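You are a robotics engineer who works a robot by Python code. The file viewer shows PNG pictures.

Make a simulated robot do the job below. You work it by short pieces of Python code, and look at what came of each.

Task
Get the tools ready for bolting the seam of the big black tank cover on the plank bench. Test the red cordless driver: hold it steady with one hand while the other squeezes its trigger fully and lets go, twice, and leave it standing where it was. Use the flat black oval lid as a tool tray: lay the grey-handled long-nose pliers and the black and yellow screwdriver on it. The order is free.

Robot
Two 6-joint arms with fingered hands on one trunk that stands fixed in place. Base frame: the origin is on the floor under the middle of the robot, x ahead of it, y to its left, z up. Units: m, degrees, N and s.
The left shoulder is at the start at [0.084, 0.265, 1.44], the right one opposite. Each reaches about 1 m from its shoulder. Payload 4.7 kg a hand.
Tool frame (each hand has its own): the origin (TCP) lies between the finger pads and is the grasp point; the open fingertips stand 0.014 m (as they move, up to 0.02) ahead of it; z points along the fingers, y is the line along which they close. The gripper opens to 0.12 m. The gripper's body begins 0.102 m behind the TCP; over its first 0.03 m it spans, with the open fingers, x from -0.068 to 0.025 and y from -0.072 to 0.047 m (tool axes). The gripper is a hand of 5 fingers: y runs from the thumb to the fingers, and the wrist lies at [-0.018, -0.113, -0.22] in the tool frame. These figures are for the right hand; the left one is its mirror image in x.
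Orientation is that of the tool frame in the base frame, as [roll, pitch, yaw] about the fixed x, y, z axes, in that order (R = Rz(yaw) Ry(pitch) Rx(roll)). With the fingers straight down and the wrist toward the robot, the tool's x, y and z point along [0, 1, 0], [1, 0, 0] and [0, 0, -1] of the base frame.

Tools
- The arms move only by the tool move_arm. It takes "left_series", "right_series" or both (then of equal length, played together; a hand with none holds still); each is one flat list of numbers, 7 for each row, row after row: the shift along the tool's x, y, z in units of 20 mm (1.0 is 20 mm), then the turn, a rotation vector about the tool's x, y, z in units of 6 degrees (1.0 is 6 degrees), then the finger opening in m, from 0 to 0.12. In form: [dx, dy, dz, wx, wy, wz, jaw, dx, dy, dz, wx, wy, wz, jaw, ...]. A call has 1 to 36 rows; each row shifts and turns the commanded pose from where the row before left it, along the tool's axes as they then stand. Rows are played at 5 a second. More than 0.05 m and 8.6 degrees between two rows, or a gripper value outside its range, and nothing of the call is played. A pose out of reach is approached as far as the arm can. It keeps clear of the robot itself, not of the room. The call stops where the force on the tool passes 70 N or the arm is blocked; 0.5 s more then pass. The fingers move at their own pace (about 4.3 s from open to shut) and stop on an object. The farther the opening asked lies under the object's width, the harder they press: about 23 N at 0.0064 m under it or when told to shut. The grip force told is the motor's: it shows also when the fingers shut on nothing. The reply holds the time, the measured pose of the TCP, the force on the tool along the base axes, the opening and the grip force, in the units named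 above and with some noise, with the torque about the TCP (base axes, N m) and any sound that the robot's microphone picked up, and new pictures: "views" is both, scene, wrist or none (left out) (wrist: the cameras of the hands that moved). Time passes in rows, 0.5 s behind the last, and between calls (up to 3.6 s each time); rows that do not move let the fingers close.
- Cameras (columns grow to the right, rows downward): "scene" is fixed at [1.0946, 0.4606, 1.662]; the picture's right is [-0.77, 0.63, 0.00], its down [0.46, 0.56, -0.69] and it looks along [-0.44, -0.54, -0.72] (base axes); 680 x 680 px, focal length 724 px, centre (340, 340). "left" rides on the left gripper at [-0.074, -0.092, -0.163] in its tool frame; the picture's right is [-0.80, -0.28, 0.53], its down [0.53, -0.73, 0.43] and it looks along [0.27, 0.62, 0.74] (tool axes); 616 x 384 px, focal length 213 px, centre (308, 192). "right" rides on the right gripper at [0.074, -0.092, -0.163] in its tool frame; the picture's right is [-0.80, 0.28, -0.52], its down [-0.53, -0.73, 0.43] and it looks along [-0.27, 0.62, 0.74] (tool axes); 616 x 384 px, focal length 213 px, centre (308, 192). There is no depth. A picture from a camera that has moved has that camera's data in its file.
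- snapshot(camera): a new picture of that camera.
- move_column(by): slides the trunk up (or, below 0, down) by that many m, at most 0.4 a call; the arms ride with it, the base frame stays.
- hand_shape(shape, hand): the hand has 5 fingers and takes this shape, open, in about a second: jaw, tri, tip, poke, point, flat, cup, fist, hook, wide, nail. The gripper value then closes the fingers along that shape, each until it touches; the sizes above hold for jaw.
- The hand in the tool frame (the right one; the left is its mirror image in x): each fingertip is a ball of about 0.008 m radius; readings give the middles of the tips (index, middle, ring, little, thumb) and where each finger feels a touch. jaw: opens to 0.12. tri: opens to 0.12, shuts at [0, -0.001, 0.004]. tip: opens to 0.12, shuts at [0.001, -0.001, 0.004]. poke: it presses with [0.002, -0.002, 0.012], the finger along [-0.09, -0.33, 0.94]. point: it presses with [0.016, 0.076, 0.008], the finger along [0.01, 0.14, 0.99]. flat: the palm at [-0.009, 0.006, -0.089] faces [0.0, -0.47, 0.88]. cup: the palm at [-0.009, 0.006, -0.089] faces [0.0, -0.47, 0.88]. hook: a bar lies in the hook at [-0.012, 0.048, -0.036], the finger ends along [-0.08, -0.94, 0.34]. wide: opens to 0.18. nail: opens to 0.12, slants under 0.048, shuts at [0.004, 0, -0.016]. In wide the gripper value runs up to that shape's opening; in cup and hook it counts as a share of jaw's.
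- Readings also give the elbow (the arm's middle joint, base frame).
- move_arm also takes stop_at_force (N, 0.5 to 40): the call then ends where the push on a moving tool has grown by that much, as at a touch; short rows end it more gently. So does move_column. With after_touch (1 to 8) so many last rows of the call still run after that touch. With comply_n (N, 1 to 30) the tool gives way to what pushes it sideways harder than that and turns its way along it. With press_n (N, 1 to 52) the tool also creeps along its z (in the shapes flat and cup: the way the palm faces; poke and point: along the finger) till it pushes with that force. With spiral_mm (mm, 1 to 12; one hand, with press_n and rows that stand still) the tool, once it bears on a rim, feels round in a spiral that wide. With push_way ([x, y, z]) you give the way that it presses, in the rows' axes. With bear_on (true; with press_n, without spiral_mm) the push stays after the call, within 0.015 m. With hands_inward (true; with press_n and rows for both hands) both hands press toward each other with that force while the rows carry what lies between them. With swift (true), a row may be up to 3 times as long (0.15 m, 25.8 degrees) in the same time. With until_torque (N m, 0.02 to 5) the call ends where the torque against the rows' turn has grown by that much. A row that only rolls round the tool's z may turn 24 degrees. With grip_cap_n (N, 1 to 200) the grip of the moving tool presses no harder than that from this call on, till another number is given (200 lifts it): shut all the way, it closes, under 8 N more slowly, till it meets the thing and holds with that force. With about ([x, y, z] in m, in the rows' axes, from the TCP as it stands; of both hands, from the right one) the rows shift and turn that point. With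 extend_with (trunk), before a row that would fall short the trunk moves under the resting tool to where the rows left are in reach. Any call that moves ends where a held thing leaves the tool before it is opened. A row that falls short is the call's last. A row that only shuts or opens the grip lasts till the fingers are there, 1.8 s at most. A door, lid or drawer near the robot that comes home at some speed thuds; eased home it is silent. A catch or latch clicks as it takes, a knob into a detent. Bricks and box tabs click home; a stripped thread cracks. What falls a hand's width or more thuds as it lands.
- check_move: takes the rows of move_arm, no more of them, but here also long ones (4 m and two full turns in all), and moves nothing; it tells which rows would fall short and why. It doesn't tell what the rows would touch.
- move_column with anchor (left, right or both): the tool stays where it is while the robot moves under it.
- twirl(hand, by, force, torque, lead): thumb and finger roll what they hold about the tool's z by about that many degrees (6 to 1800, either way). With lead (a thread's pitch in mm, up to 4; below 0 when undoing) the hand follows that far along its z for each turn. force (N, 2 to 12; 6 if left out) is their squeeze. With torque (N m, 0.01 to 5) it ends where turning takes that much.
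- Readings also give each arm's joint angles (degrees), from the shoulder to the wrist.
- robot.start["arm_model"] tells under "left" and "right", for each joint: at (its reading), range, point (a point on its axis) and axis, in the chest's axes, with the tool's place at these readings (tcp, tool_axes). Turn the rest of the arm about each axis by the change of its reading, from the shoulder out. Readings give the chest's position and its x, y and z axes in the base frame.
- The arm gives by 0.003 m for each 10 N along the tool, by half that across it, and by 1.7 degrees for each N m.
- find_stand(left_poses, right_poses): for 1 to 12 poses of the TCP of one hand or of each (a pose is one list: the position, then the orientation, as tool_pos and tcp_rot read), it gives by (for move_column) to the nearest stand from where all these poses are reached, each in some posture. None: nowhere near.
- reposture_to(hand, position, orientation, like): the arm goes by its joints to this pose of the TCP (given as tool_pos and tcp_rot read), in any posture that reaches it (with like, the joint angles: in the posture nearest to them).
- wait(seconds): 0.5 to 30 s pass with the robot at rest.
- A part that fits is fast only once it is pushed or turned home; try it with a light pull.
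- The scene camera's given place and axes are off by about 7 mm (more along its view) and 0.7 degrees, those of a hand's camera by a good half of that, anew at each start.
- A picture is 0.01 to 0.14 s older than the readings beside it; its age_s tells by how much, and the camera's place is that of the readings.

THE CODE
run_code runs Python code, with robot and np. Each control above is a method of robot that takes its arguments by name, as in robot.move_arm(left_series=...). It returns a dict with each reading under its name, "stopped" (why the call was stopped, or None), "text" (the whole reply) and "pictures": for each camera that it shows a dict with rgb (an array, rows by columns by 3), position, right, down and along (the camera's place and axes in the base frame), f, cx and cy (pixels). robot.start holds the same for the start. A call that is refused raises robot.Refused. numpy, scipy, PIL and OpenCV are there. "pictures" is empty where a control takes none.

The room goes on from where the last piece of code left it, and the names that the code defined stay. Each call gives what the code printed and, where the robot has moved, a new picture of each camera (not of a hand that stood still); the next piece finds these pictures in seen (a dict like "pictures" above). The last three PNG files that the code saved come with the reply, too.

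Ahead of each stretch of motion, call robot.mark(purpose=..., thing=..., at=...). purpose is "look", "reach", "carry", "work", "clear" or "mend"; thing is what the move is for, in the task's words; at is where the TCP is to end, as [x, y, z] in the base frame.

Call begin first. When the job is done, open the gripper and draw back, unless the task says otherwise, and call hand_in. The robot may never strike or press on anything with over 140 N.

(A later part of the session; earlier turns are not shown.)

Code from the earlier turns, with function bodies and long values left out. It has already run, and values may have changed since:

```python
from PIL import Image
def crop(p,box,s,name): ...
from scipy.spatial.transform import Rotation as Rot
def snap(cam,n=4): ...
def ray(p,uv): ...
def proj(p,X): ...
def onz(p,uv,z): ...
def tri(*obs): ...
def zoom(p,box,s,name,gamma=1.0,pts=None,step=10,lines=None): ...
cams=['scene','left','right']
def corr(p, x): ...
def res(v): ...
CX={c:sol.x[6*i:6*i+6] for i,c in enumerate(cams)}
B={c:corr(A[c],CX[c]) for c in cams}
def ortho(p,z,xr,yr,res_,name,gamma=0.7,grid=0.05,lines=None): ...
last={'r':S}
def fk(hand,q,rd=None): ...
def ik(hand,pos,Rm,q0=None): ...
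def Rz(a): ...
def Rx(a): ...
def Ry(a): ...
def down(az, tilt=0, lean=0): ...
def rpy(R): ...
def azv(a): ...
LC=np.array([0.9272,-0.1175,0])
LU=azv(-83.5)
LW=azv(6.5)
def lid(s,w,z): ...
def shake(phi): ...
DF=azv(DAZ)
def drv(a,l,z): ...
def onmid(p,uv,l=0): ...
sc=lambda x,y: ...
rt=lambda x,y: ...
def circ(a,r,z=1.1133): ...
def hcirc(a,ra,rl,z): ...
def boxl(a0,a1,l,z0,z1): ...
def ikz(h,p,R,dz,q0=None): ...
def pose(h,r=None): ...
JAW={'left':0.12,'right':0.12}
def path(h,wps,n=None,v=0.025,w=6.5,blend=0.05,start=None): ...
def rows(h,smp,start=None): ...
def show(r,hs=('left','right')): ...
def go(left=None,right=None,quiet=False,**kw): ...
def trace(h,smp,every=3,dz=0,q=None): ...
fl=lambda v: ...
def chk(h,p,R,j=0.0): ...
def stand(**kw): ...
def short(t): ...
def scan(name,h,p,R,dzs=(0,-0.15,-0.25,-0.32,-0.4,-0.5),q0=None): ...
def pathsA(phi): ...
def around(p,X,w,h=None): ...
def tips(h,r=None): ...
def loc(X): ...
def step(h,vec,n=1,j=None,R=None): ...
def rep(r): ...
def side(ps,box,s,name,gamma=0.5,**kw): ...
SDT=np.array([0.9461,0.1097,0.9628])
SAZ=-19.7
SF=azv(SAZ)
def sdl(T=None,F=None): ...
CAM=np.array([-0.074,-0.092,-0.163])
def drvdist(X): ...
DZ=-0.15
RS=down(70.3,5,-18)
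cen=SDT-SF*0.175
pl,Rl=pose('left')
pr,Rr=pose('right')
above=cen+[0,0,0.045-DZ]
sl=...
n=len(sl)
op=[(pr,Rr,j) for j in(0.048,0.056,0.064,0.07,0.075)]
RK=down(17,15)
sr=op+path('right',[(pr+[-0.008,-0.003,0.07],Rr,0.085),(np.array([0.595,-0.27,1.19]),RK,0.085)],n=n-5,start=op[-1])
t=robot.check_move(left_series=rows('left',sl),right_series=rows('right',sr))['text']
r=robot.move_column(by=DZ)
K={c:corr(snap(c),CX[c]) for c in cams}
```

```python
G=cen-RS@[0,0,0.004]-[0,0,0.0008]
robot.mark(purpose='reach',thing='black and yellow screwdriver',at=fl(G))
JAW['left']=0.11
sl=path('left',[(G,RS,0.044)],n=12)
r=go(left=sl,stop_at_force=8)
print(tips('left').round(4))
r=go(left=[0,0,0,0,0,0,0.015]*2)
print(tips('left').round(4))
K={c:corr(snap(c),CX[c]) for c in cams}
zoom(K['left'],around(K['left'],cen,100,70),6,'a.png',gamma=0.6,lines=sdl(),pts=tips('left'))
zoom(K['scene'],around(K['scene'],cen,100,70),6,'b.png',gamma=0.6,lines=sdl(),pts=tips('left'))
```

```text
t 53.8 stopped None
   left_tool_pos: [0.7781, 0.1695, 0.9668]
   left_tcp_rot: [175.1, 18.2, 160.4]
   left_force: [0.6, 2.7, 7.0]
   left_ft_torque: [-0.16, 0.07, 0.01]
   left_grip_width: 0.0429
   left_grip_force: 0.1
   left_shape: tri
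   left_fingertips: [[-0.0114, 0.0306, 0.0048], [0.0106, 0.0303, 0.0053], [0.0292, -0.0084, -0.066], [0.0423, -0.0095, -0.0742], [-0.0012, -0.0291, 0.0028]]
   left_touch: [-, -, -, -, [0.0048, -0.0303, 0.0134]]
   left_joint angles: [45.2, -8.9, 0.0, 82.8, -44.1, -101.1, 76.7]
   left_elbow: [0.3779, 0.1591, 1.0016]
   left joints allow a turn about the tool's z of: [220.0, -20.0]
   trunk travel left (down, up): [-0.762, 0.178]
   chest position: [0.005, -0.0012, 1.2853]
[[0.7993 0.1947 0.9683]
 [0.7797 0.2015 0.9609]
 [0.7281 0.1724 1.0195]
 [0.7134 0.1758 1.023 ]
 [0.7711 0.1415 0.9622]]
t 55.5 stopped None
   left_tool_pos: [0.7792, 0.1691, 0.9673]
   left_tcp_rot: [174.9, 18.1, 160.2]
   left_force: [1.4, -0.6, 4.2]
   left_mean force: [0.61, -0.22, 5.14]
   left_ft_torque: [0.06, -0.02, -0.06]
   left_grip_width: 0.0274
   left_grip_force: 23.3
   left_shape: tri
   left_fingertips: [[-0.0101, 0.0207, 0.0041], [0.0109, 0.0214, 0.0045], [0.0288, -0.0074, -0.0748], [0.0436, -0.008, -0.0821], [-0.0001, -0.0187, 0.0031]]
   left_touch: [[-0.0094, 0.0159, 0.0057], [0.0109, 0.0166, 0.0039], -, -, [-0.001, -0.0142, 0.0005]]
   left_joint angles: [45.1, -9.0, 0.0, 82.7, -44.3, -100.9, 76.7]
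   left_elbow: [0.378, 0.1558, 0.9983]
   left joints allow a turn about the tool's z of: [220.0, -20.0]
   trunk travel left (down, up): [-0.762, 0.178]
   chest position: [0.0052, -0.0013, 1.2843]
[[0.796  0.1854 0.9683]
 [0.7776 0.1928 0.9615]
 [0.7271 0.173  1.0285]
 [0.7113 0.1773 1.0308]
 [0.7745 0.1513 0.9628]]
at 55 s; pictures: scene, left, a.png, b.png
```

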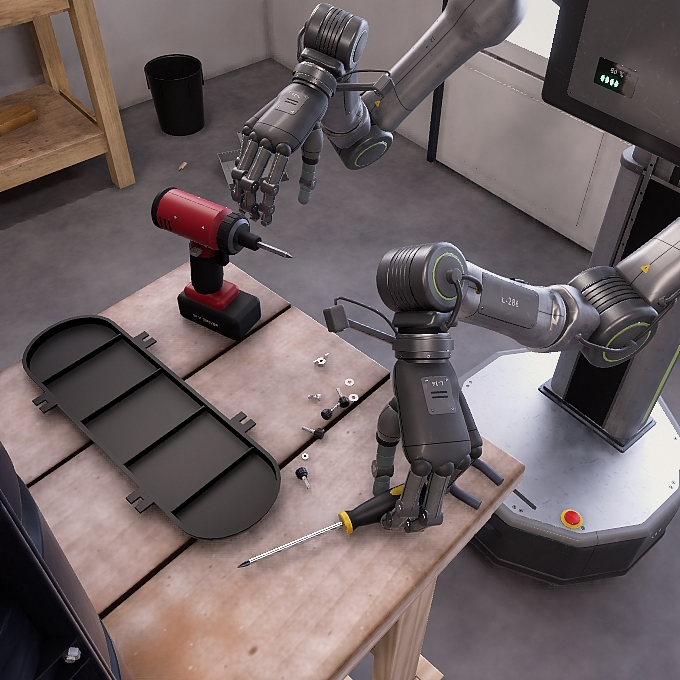

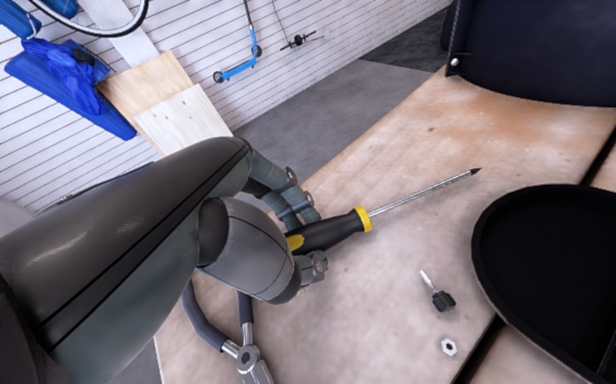

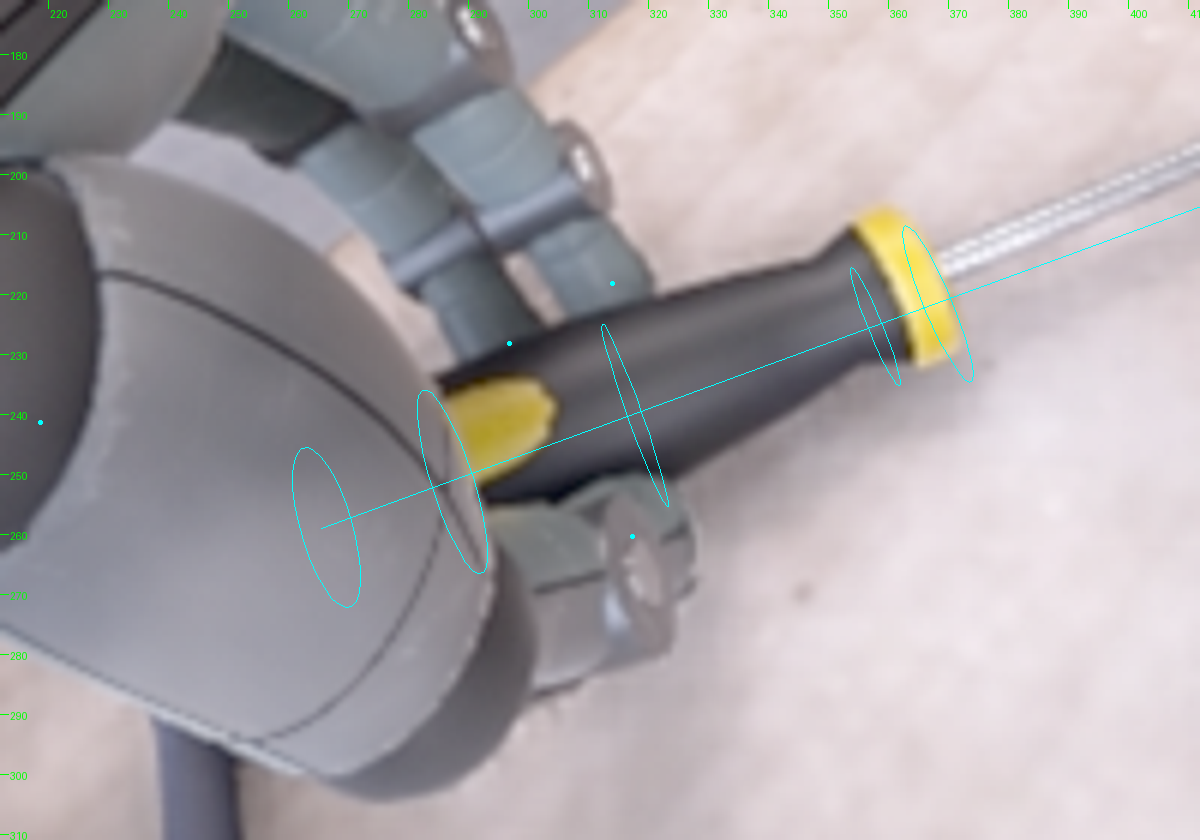

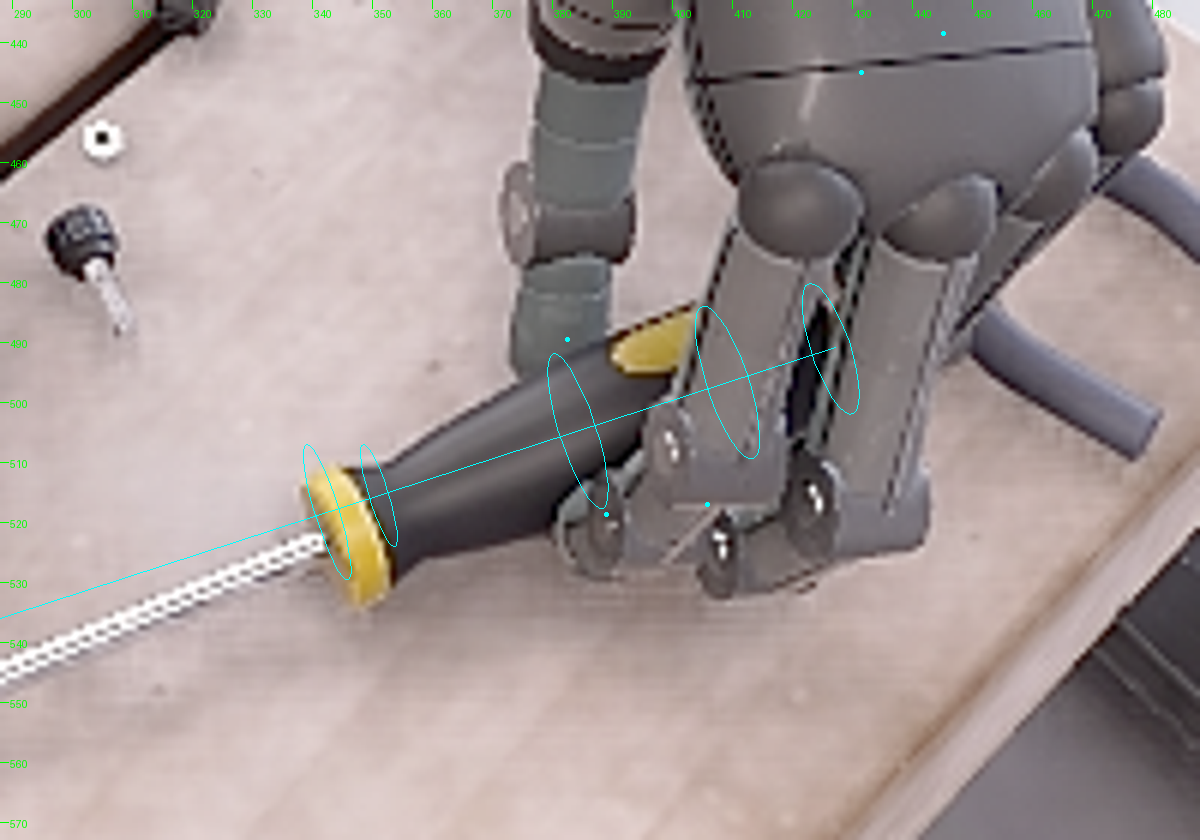

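```python
tipX=tri((K['scene'],(237,567.5)),(K['left'],(481,168.5)));rootX=tri((K['scene'],(342.5,522.8)),(K['left'],(369,215.7)));print(tipX,rootX)
p,R=pose('left'); Fw=tipX[0]-rootX[0];Fw/=np.linalg.norm(Fw)
sd_tip=R.T@(tipX[0]-p); sd_F=R.T@Fw; print(sd_tip,sd_F,Fw)
RT=down(2.5,16,-18)
hc=sd_tip-sd_F*0.175
PT=lid(-0.061,0.027,0.9765)-RT@hc
def lidloc(X): X=np.array(X)-LC; return np.round([X@LU,X@LW,X[2]],4)
print('tip',lidloc(PT+RT@sd_tip),'butt',lidloc(PT+RT@(sd_tip-sd_F*0.222)),'tcp',PT,'thumb nail',lidloc(PT+RT@[0.0048,-0.021,0.0134]))
sl=path('left',[(p+[0.002,-0.003,0.055],R,0.015),(PT+[-0.008,0.012,0.05],RT,0.015),(PT+[0,0,0.025],RT,0.015)],v=0.02,w=5)
trace('left',sl)
q=None
for s_ in sl[-8:]:
    q,e,pts=ikz('left',s_[0],s_[1],0,q);print('clear',round(drvdist(pts[5]),3),round(drvdist(s_[0]+s_[1]@CAM),3),q[3].round())
t=robot.check_move(left_series=rows('left',sl))['text'];print(t); assert 'every row' in t
assert min(drvdist(s_[0]+s_[1]@CAM) for s_ in sl)>0.05
robot.mark(purpose='carry',thing='black and yellow screwdriver',at=fl(PT))
r=go(left=sl)
K={c:corr(snap(c),CX[c]) for c in cams}
p,R=pose('left')
def lidlines():
    o=[lid(0.1475+0.06*np.cos(t),0.06*np.sin(t),0.964) for t in np.linspace(-np.pi/2,np.pi/2,15)]+[lid(-0.1475-0.06*np.cos(t),-0.06*np.sin(t),0.964) for t in np.linspace(-np.pi/2,np.pi/2,15)]
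    return [o+o[:1]]+[[lid(s,-0.06,0.9605),lid(s,0.06,0.9605)] for s in(-0.135,-0.045,0.045,0.135)]
zoom(K['left'],(216,120,616,384),3,'a.png',gamma=0.4,lines=sdl(p+R@sd_tip,R@sd_F)+lidlines(),pts=tips('left'),step=20)
zoom(K['scene'],(0,290,320,550),4,'b.png',gamma=0.6,lines=sdl(p+R@sd_tip,R@sd_F)+lidlines(),pts=tips('left'),step=20)
```

```text
(array([0.9509, 0.1232, 0.958 ]), [[0.9, 0.4], [1.3, -0.1]]) (array([0.8364, 0.1545, 0.9635]), [[-0.6, 0.0], [-0.7, 0.0]])
[-0.16544448  0.00923882  0.06493812] [-0.93217598  0.0468422   0.35896205] [ 0.96357432 -0.26340503 -0.04628523]
tip [0.1134 0.0401 0.9716] butt [-0.1079  0.0235  0.9778] tcp [ 0.9454176  -0.05116599  0.97744994] thumb nail [-0.0638  0.0091  0.9582]
0 [0.779 0.169 0.969] 0.015 [  46.   -9.    0.   81.  -44. -101.   77.] 0.0 elb [0.38 0.16 1.  ] wr [0.66 0.07 1.16]
3 [0.781 0.167 0.999] 0.015 [  48.   -8.    0.   82.  -43. -104.   75.] 0.0 elb [0.4  0.16 1.02] wr [0.66 0.07 1.19]
6 [0.801 0.14  1.023] 0.015 [  51.   -8.    0.   81.  -40. -100.   71.] 0.0 elb [0.41 0.15 1.03] wr [0.66 0.06 1.21]
9 [0.835 0.096 1.024] 0.015 [ 52.  -9.   0.  77. -34. -90.  64.] 0.0 elb [0.41 0.15 1.04] wr [0.67 0.05 1.21]
12 [0.868 0.052 1.025] 0.015 [ 55.  -8.   0.  71. -27. -79.  57.] 0.0 elb [0.42 0.15 1.05] wr [0.69 0.04 1.2 ]
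15 [0.902 0.007 1.026] 0.015 [ 59.  -7.   0.  61. -17. -68.  49.] 0.0 elb [0.44 0.15 1.08] wr [0.72 0.03 1.2 ]
18 [ 0.934 -0.034  1.023] 0.015 [ 66.  -5.   0.  46.  -7. -54.  39.] 0.0 elb [0.46 0.15 1.12] wr [0.76 0.02 1.19]
21 [ 0.945 -0.05   1.004] 0.015 [ 69.  -5.   0.  36.  -5. -47.  39.] 0.0 elb [0.47 0.14 1.14] wr [0.77 0.01 1.17]
22 [ 0.945 -0.051  1.002] 0.015 [ 69.  -5.   0.  35.  -6. -46.  39.] 0.0 elb [0.47 0.14 1.15] wr [0.77 0.01 1.17]
clear 0.144 0.105 61.0
clear 0.143 0.106 57.0
clear 0.143 0.103 52.0
clear 0.142 0.099 46.0
clear 0.137 0.094 42.0
clear 0.133 0.09 38.0
clear 0.13 0.088 36.0
clear 0.129 0.087 35.0
every row is in reach
left fingertips at the last pose, as now bent (base frame): [[0.968, -0.058, 1.005], [0.967, -0.038, 0.998], [0.917, -0.002, 1.057], [0.913, 0.013, 1.059], [0.929, -0.055, 0.992]]
t 60.5 stopped None
   left_tool_pos: [0.945, -0.0511, 0.9988]
   left_tcp_rot: [164.5, 18.4, 92.9]
   left_force: [0.0, -0.8, -0.6]
   left_ft_torque: [0.01, -0.02, -0.02]
   left_grip_width: 0.0239
   left_grip_force: 23.2
   left_shape: tri
   left_fingertips: [[-0.01, 0.0196, 0.0035], [0.01, 0.0181, 0.0047], [0.0304, -0.0049, -0.0781], [0.0441, -0.0058, -0.084], [-0.0001, -0.0187, 0.0031]]
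   left_touch: [[-0.0101, 0.0136, 0.0057], [0.0088, 0.0153, 0.0014], -, -, [-0.003, -0.0127, 0.0021]]
   left_joint angles: [67.8, -5.7, 0.0, 38.5, -5.7, -48.0, 38.8]
   left_elbow: [0.4689, 0.1404, 1.1348]
   left joints allow a turn about the tool's z of: [40.0, -20.0]
   trunk travel left (down, up): [-0.762, 0.178]
   chest position: [0.007, -0.0015, 1.2852]
at 61 s; pictures: scene, left, a.png, b.png
```

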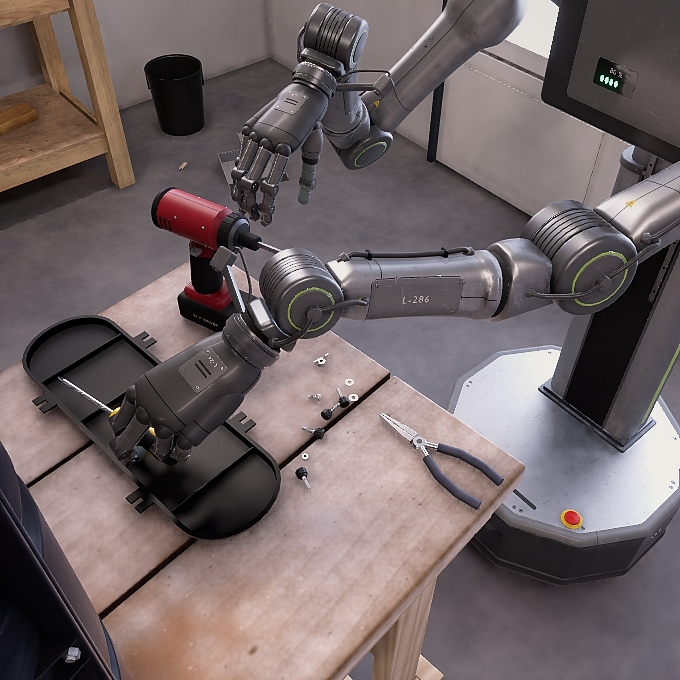

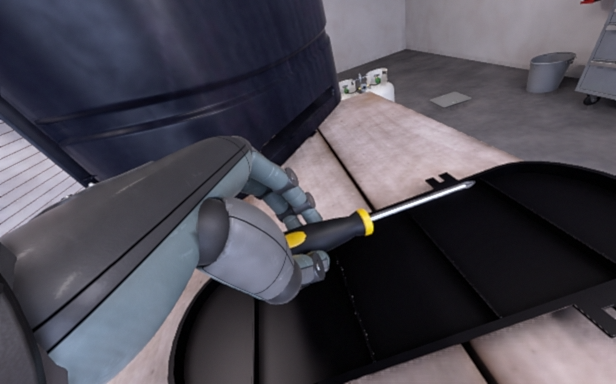

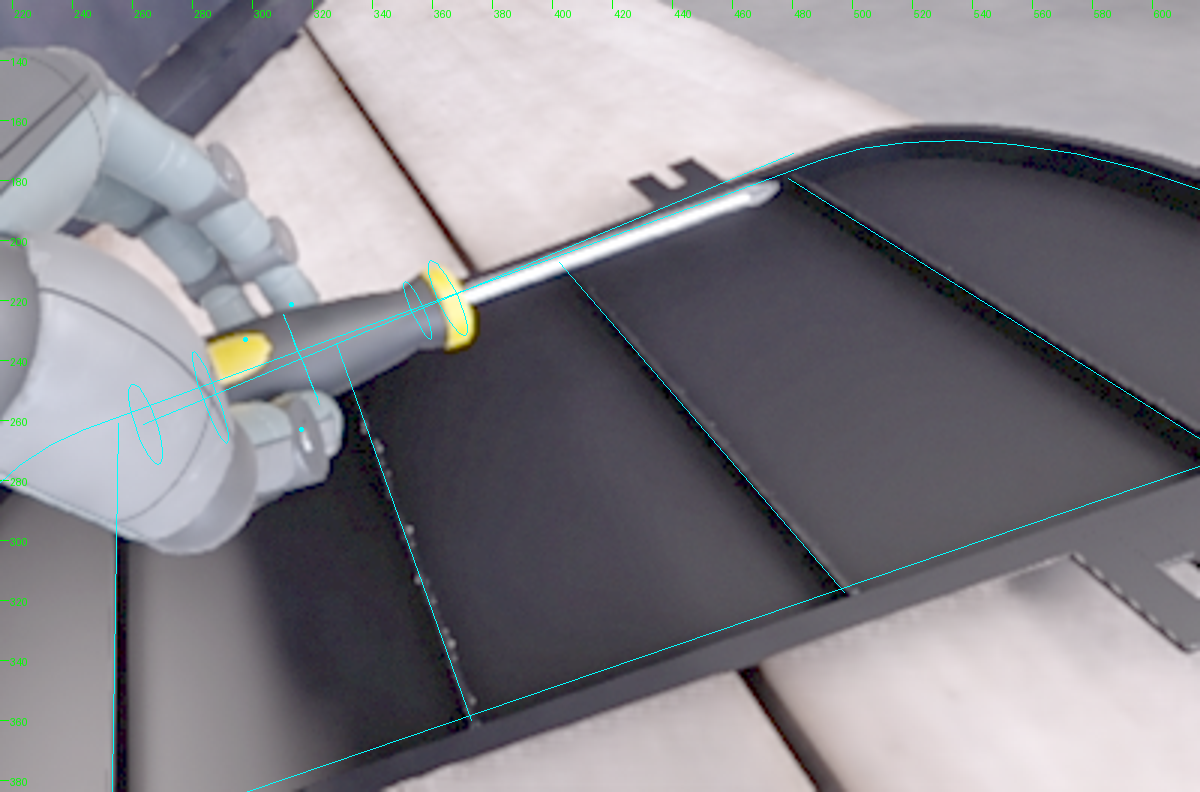

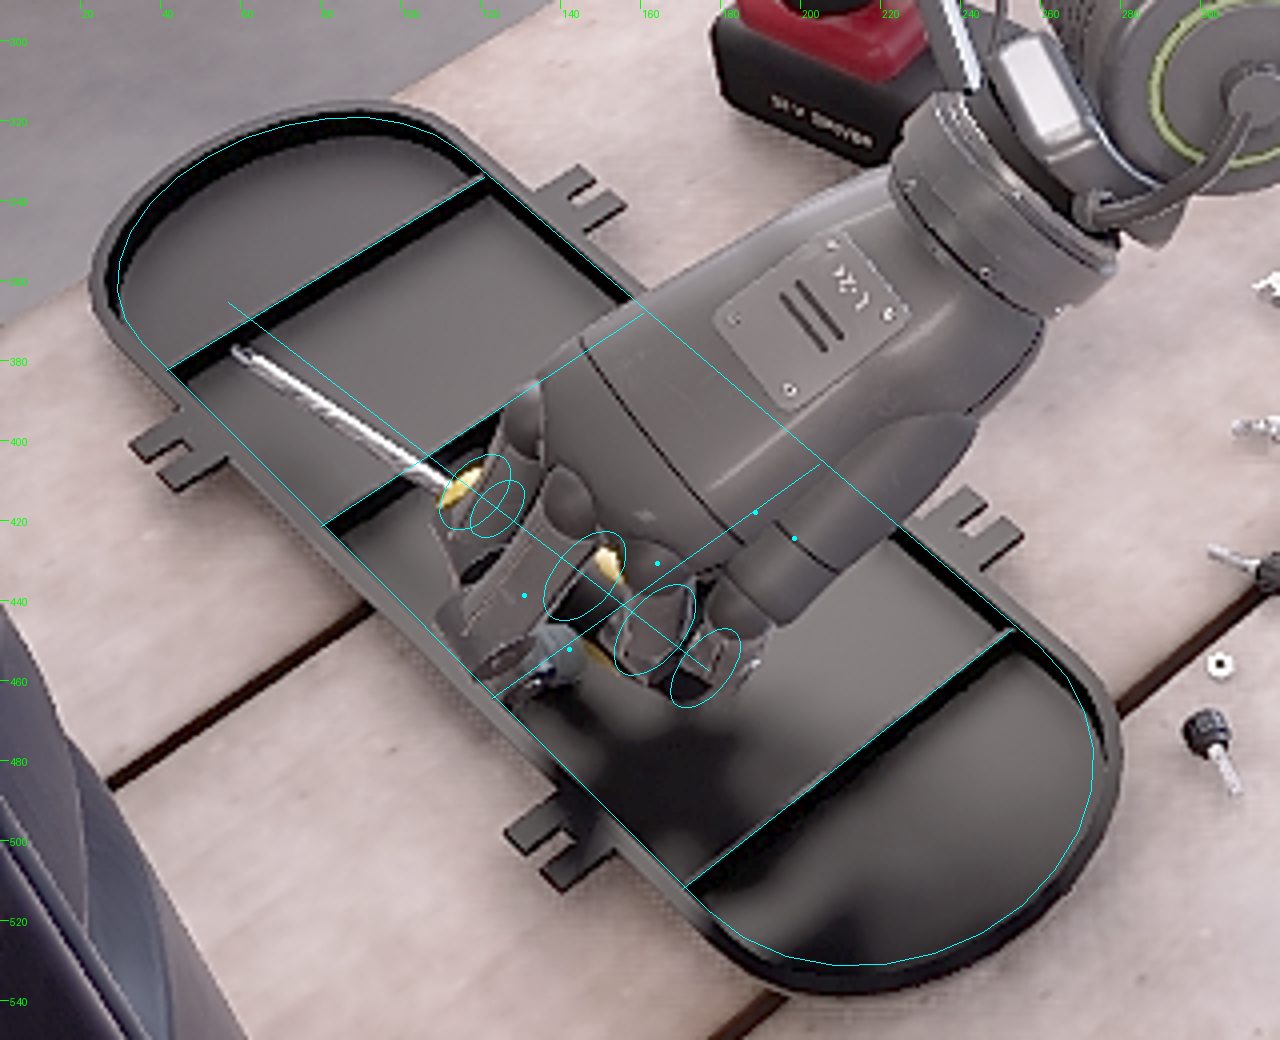

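```python
tipX=tri((K['scene'],(57.5,376.3)),(K['left'],(475.8,181.5)));print(lidloc(tipX[0]),tipX[1],'handle',lidloc(p+R@hc))
yaw=-np.degrees((lidloc(tipX[0])[1]-0.034)/0.175); print(yaw)
R2=Rz(np.clip(yaw,-5,0))@R
end=p+[0,0,-0.028]
robot.mark(purpose='carry',thing='black and yellow screwdriver',at=fl(p+[0,0,-0.023]))
sl=[(p+[0,0,-z],Rz(np.clip(yaw,-5,0)*min(1,(i+1)/4))@R,0.015) for i,z in enumerate([0.003,0.007,0.011,0.015,0.018,0.02,0.022,0.0235,0.025,0.0265,0.028,0.0295])]
r=go(left=sl,stop_at_force=3)
K={c:corr(snap(c),CX[c]) for c in ('left','scene')}
p,R=pose('left');print('handle',lidloc(p+R@hc))
zoom(K['left'],(216,120,616,384),3,'a.png',gamma=0.4,pts=tips('left'),step=20)
zoom(K['scene'],(0,290,320,550),4,'b.png',gamma=0.6,pts=tips('left'),step=20)
```

```text
[0.115  0.0446 0.9768] [[-0.3, -0.4], [-0.4, 0.4]] handle [-0.0611  0.0266  0.9979]
-3.4704872162209863
t 63.3 stopped stopped in row 11 (left hand): the force on the tool changed by as much as was asked; the commanded pose now lies on the row's line, as far along as the tool got
   left_tool_pos: [0.9479, -0.0502, 0.9767]
   left_tcp_rot: [164.2, 18.5, 89.5]
   left_force: [0.9, -1.3, 1.8]
   left_ft_torque: [-0.02, -0.01, -0.01]
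   left_grip_width: 0.0239
   left_grip_force: 22.7
   left_shape: tri
   left_fingertips: [[-0.01, 0.0196, 0.0035], [0.01, 0.0181, 0.0047], [0.0304, -0.0049, -0.0781], [0.0441, -0.0058, -0.084], [-0.0001, -0.0187, 0.0031]]
   left_touch: [[-0.0104, 0.0145, 0.0049], [0.0083, 0.0148, 0.0017], -, -, [-0.0005, -0.0132, 0.0008]]
   left_joint angles: [67.4, -5.0, 0.0, 35.0, -1.5, -43.3, 33.9]
   left_elbow: [0.4705, 0.1412, 1.1327]
   left joints allow a turn about the tool's z of: [30.0, -20.0]
   trunk travel left (down, up): [-0.762, 0.178]
   chest position: [0.0069, -0.0016, 1.2852]
   stopped in row 11 (left hand): the force on the tool changed by as much as was asked; the commanded pose now lies on the row's line, as far along as the tool got
handle [-0.0616  0.0294  0.9758]
at 63 s; pictures: scene, left, a.png, b.png
```

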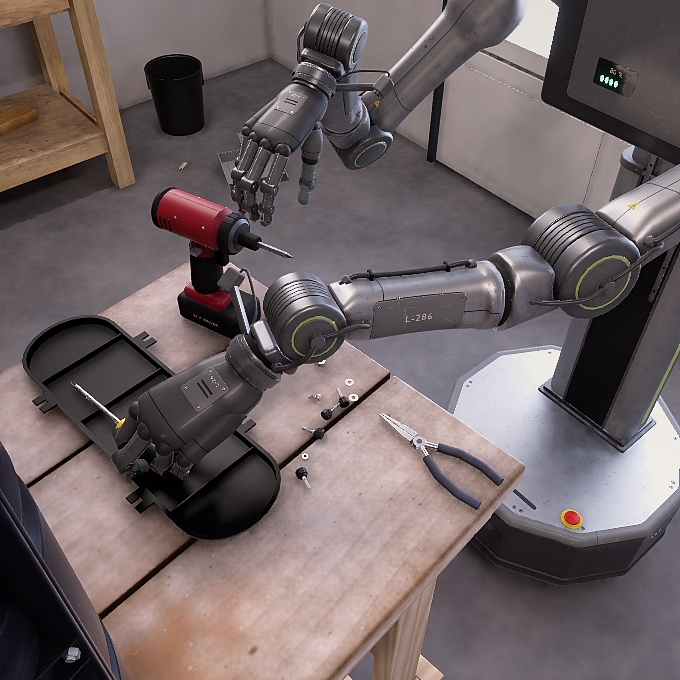

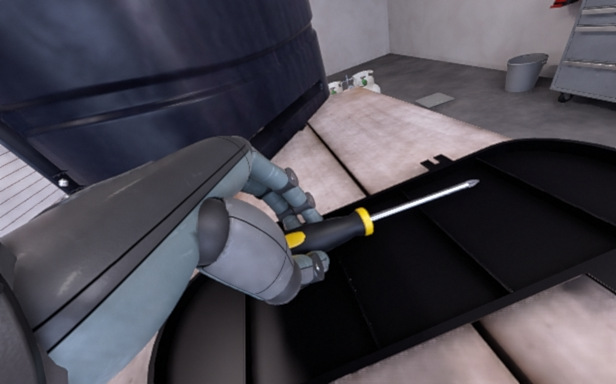

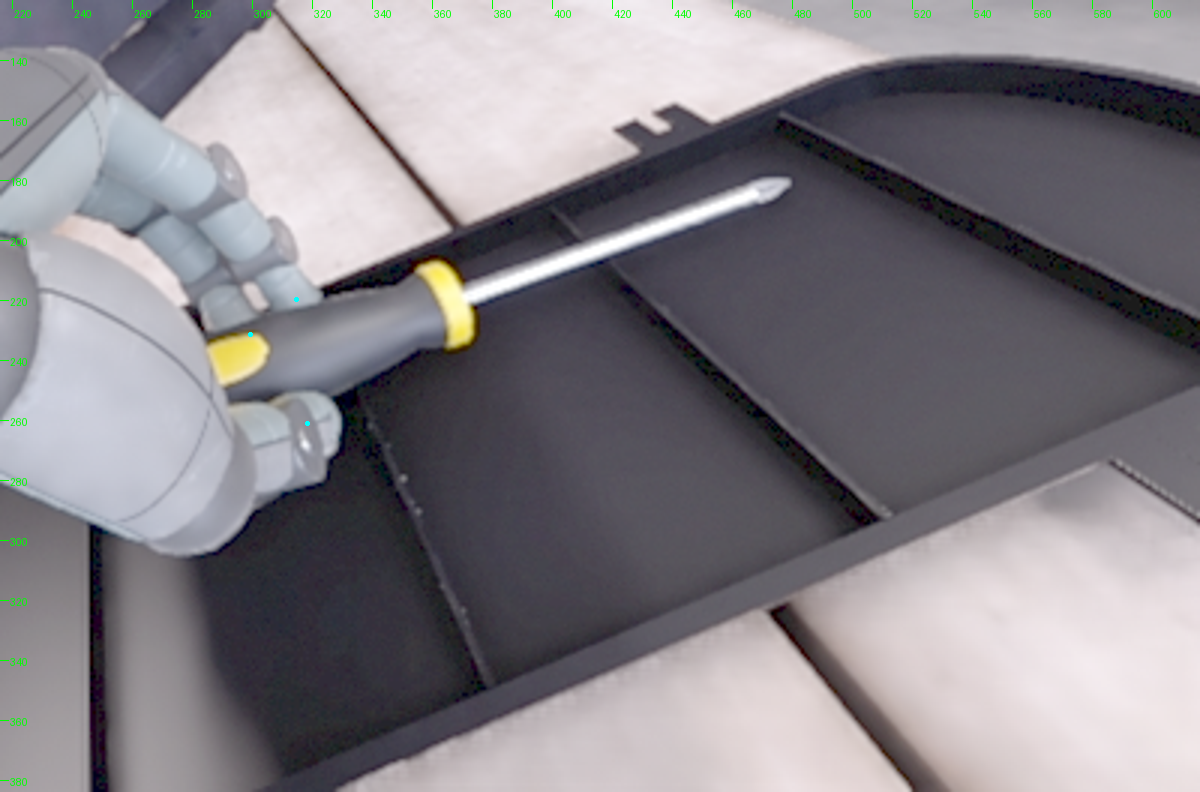

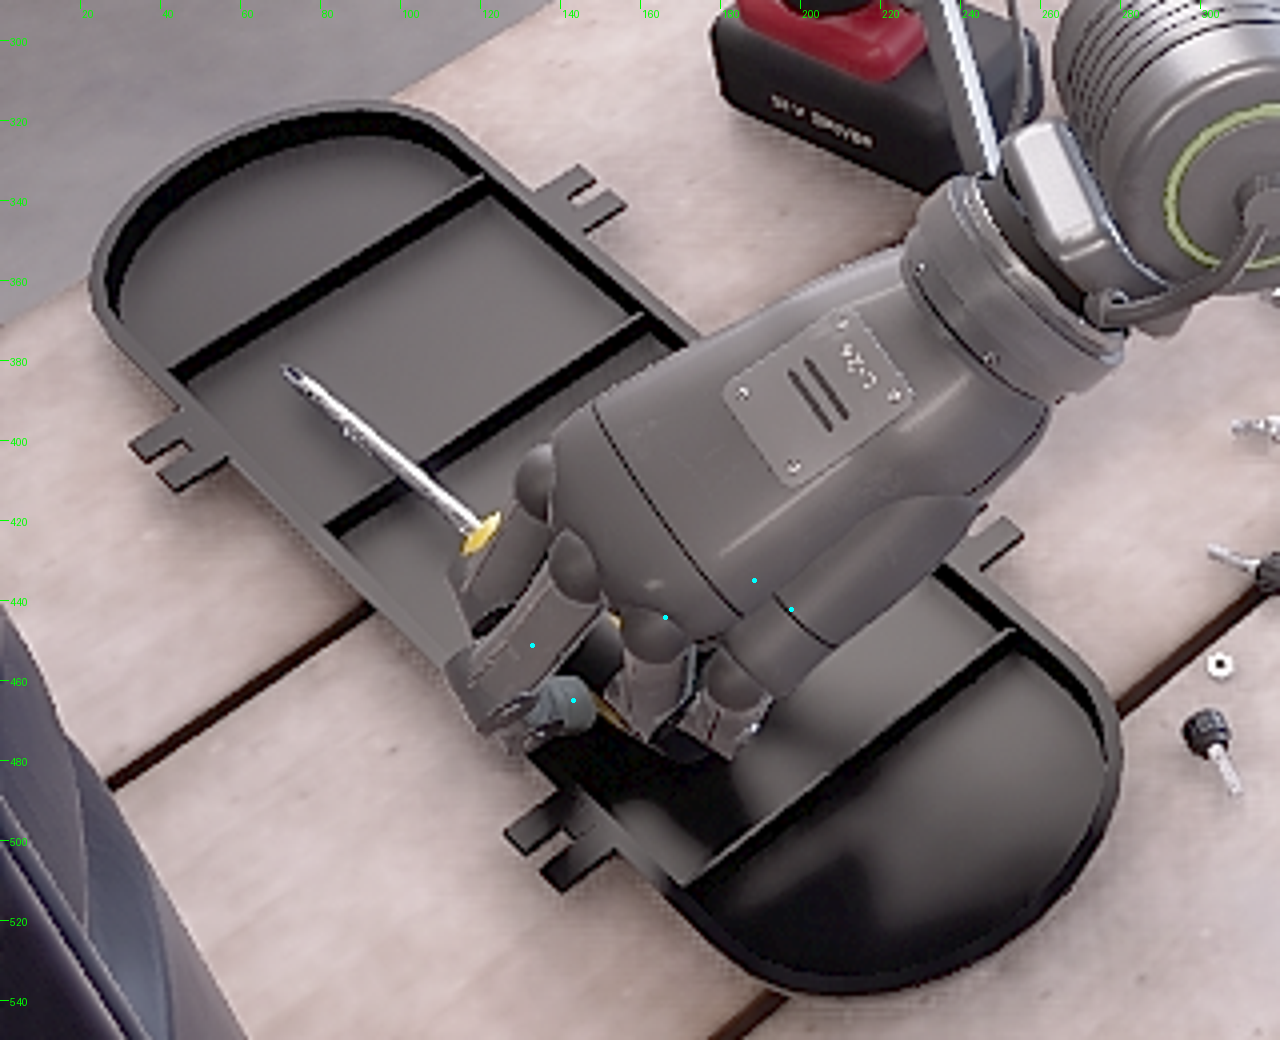

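```python
robot.mark(purpose='clear',thing='black and yellow screwdriver',at=fl(pose('left')[0]+[0,0,0.05]))
r=go(left=[0,0,0,0,0,0,0.027, 0,0,0,0,0,0,0.04])
K={c:corr(snap(c),CX[c]) for c in ('left','scene')}
zoom(K['left'],(216,120,616,384),3,'a.png',gamma=0.4,pts=tips('left'),step=20)
ortho(B['scene'],0.954,(0.63,0.75),(0.05,0.26),0.0002,'b.png',grid=0.02)
ortho(B['left'],0.954,(0.63,0.75),(0.05,0.26),0.0002,'c.png',grid=0.02)
```

```text
t 65.6 stopped None
   left_tool_pos: [0.9461, -0.0506, 0.977]
   left_tcp_rot: [164.3, 18.3, 89.6]
   left_force: [0.1, 0.4, -0.3]
   left_mean force: [0.0, -0.05, 0.32]
   left_ft_torque: [-0.02, 0.02, 0.0]
   left_grip_width: 0.0416
   left_grip_force: 0.1
   left_shape: tri
   left_fingertips: [[-0.0115, 0.028, 0.0038], [0.0097, 0.0284, 0.0038], [0.0302, -0.0094, -0.0657], [0.0429, -0.0098, -0.0739], [0.0, -0.0295, 0.0032]]
   left_joint angles: [67.1, -5.1, 0.0, 35.6, -1.6, -43.6, 33.9]
   left_elbow: [0.4673, 0.1469, 1.1316]
   left joints allow a turn about the tool's z of: [30.0, -20.0]
   trunk travel left (down, up): [-0.762, 0.178]
   chest position: [0.0068, -0.0014, 1.2852]
at 66 s; pictures: scene, left, a.png, b.png, c.png
```

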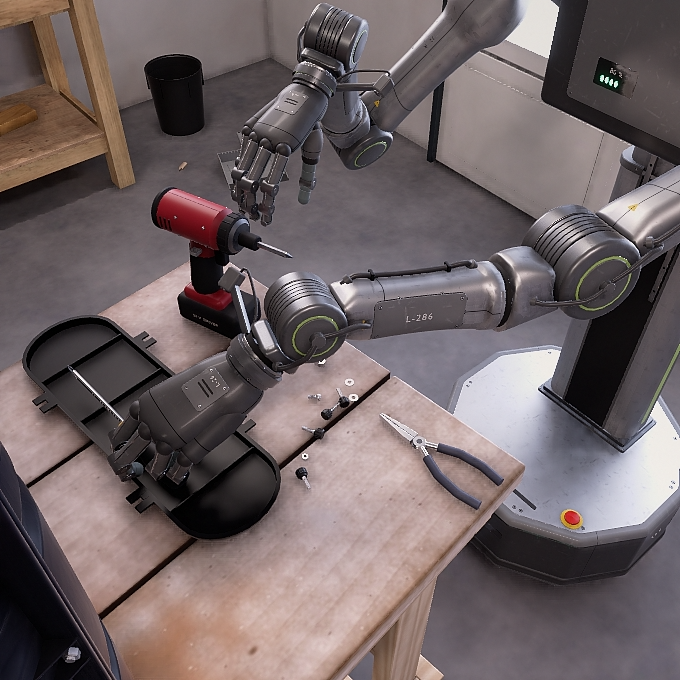

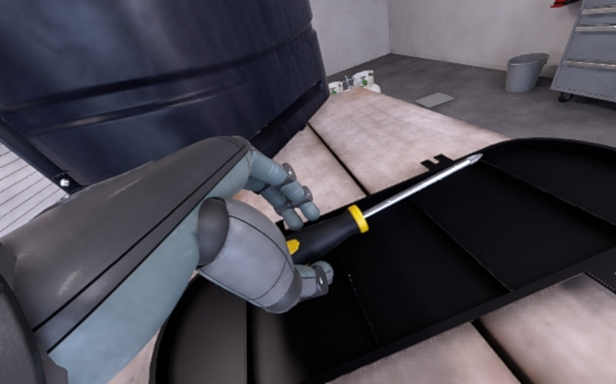

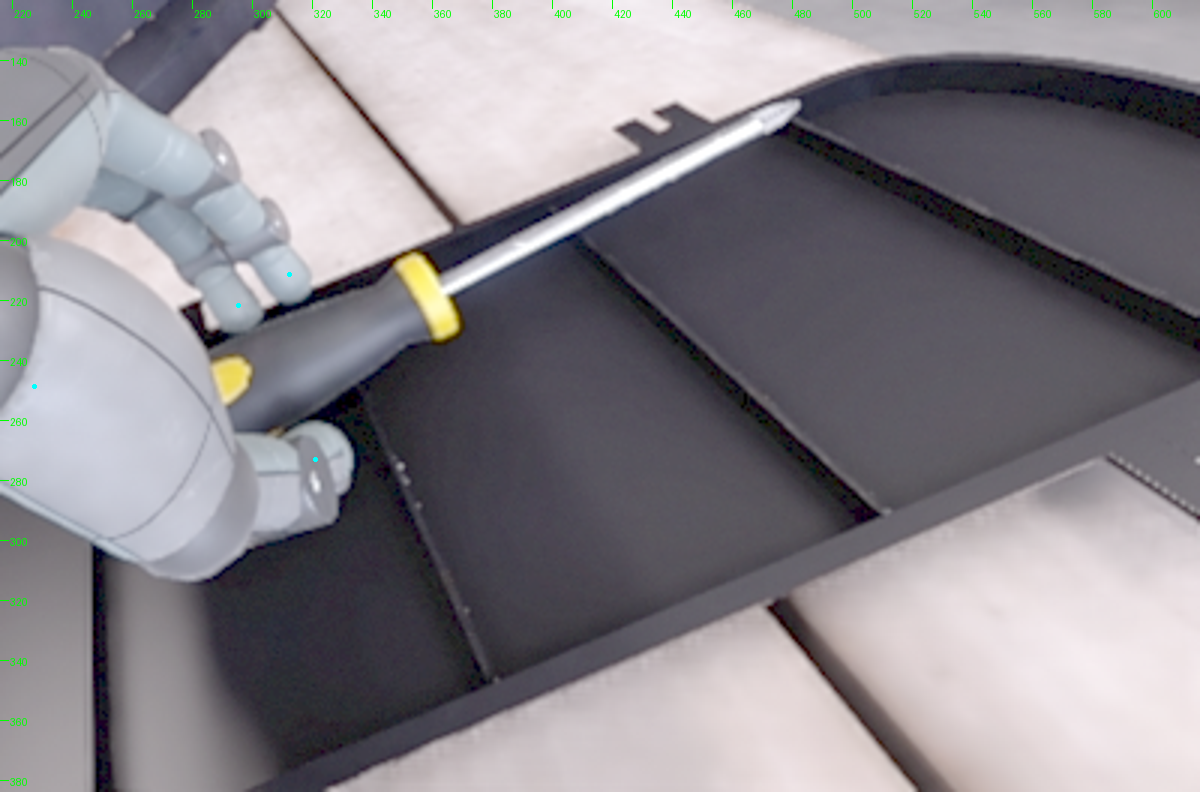

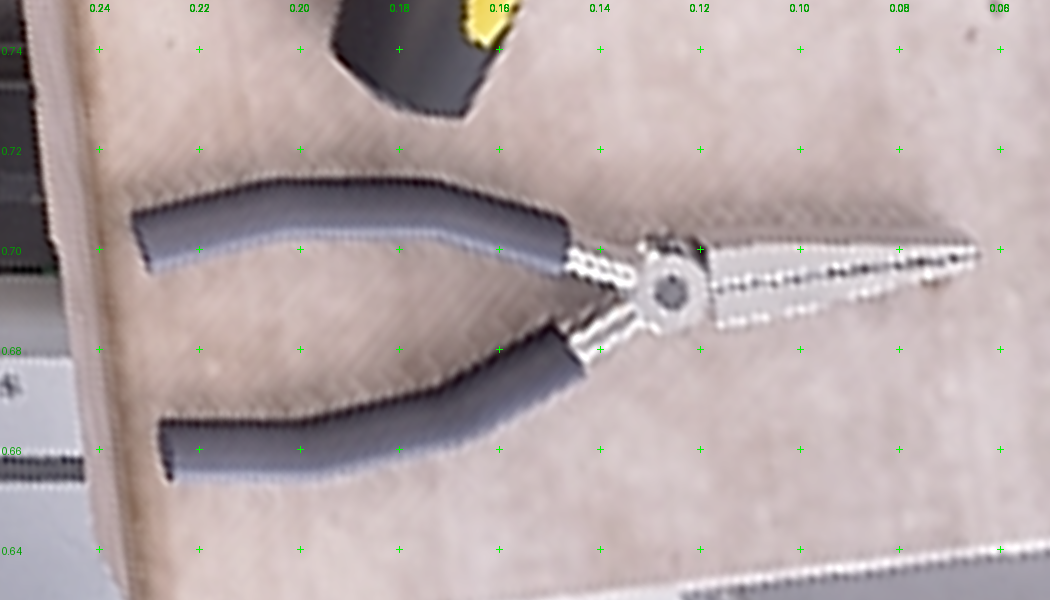

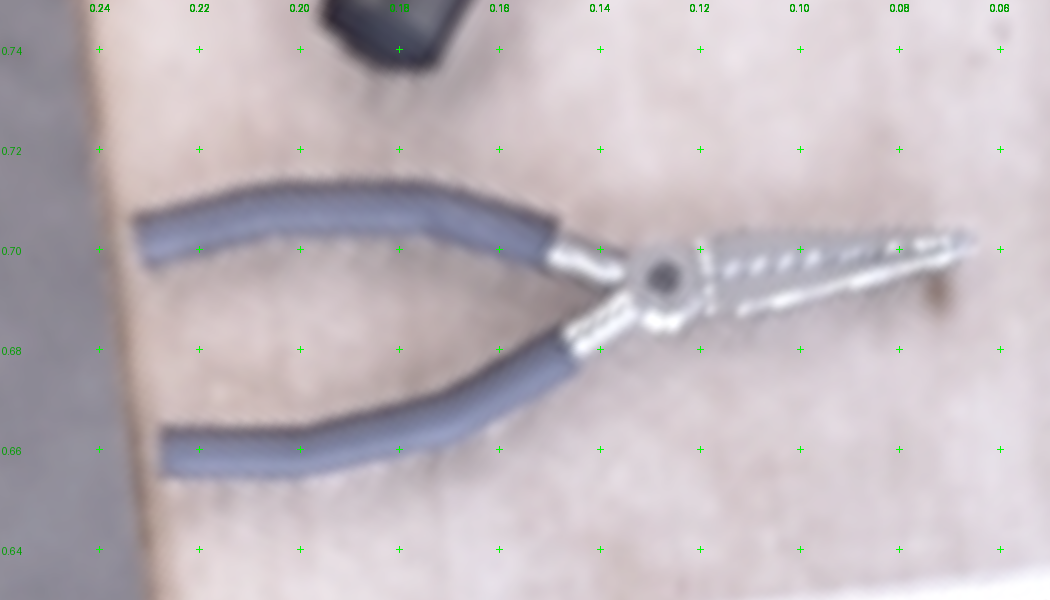

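```python
p,R=pose('left')
RPL=down(2,2,0); PG=np.array([0.6853,0.1845,0.9635])
sl=path('left',[(p+[-0.008,0.006,0.05],R,0.046),(np.array([0.74,0.15,1.015]),down(2,5,-3),0.068),(PG+[0,0,0.025],RPL,0.068)],v=0.022,w=5)
trace('left',sl)
t=robot.check_move(left_series=rows('left',sl))['text'];print(t); assert 'every row' in t
robot.mark(purpose='reach',thing='grey-handled long-nose pliers',at=fl(PG))
r=go(left=sl)
K={c:corr(snap(c),CX[c]) for c in cams}
print(tips('left').round(4))
PLP=[[0.6935,0.1274,0.9577],[0.7007,0.0658,0.9558],[0.7014,0.2317,0.954],[0.6596,0.2275,0.954],[0.709,0.175,0.954],[0.6655,0.172,0.954]]
zoom(K['left'],(200,140,500,340),4,'a.png',gamma=0.6,pts=list(tips('left'))+PLP,step=20)
zoom(K['scene'],(0,290,320,550),4,'b.png',gamma=0.6,lines=lidlines(),step=20)
```

```text
0 [ 0.946 -0.05   0.979] 0.04 [ 69.  -5.   0.  32.  -1. -42.  34.] 0.0 elb [0.47 0.14 1.14] wr [0.78 0.02 1.15]
3 [ 0.939 -0.045  1.009] 0.044 [ 67.  -5.   0.  41.  -1. -49.  33.] 0.0 elb [0.47 0.15 1.13] wr [0.77 0.03 1.18]
6 [ 0.906 -0.013  1.025] 0.05 [ 61.  -4.   0.  58.  -1. -63.  29.] 0.0 elb [0.45 0.16 1.09] wr [0.74 0.05 1.2 ]
9 [0.862 0.03  1.022] 0.054 [ 54.  -3.   0.  73.  -2. -75.  25.] 0.0 elb [0.43 0.18 1.05] wr [0.71 0.09 1.21]
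12 [0.818 0.074 1.02 ] 0.059 [ 49.  -2.   0.  84.  -2. -85.  21.] 0.0 elb [0.41 0.2  1.02] wr [0.67 0.12 1.21]
15 [0.773 0.117 1.017] 0.064 [ 45.  -0.   0.  95.  -2. -94.  17.] 0.0 elb [0.4  0.22 1.  ] wr [0.63 0.15 1.22]
18 [0.727 0.157 1.008] 0.068 [  41.    2.    0.  103.   -2. -102.   14.] 0.0 elb [0.38 0.24 0.98] wr [0.6  0.18 1.22]
21 [0.692 0.18  0.992] 0.068 [  37.    2.    0.  109.   -3. -106.   11.] 0.0 elb [0.36 0.25 0.96] wr [0.57 0.2  1.21]
23 [0.685 0.185 0.988] 0.068 [  36.    2.    0.  110.   -3. -106.   11.] 0.0 elb [0.35 0.25 0.96] wr [0.56 0.2  1.2 ]
every row is in reach
left fingertips at the last pose, as now bent (base frame): [[0.715, 0.176, 0.984], [0.715, 0.197, 0.984], [0.674, 0.216, 1.053], [0.672, 0.228, 1.061], [0.658, 0.185, 0.983]]
t 71.4 stopped None
   left_tool_pos: [0.6875, 0.1852, 0.9872]
   left_tcp_rot: [177.8, 0.1, 91.9]
   left_force: [0.4, -1.0, -0.5]
   left_ft_torque: [0.0, 0.01, -0.02]
   left_grip_width: 0.0665
   left_grip_force: 0.0
   left_shape: tri
   left_fingertips: [[-0.0115, 0.0425, 0.004], [0.0093, 0.0422, 0.0038], [0.0302, -0.0094, -0.0657], [0.0429, -0.0098, -0.0739], [-0.0003, -0.0429, 0.0032]]
   left_joint angles: [36.3, 2.6, 0.0, 110.6, -2.6, -106.6, 10.9]
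   left_elbow: [0.3519, 0.2562, 0.9618]
   left joints allow a turn about the tool's z of: [100.0, -50.0]
   trunk travel left (down, up): [-0.762, 0.178]
   chest position: [0.0052, -0.0007, 1.2859]
[[0.7305 0.1751 0.9849]
 [0.7295 0.1959 0.985 ]
 [0.6746 0.2151 1.0524]
 [0.6735 0.2278 1.0606]
 [0.6448 0.1835 0.9824]]
at 71 s; pictures: scene, left, a.png, b.png
```

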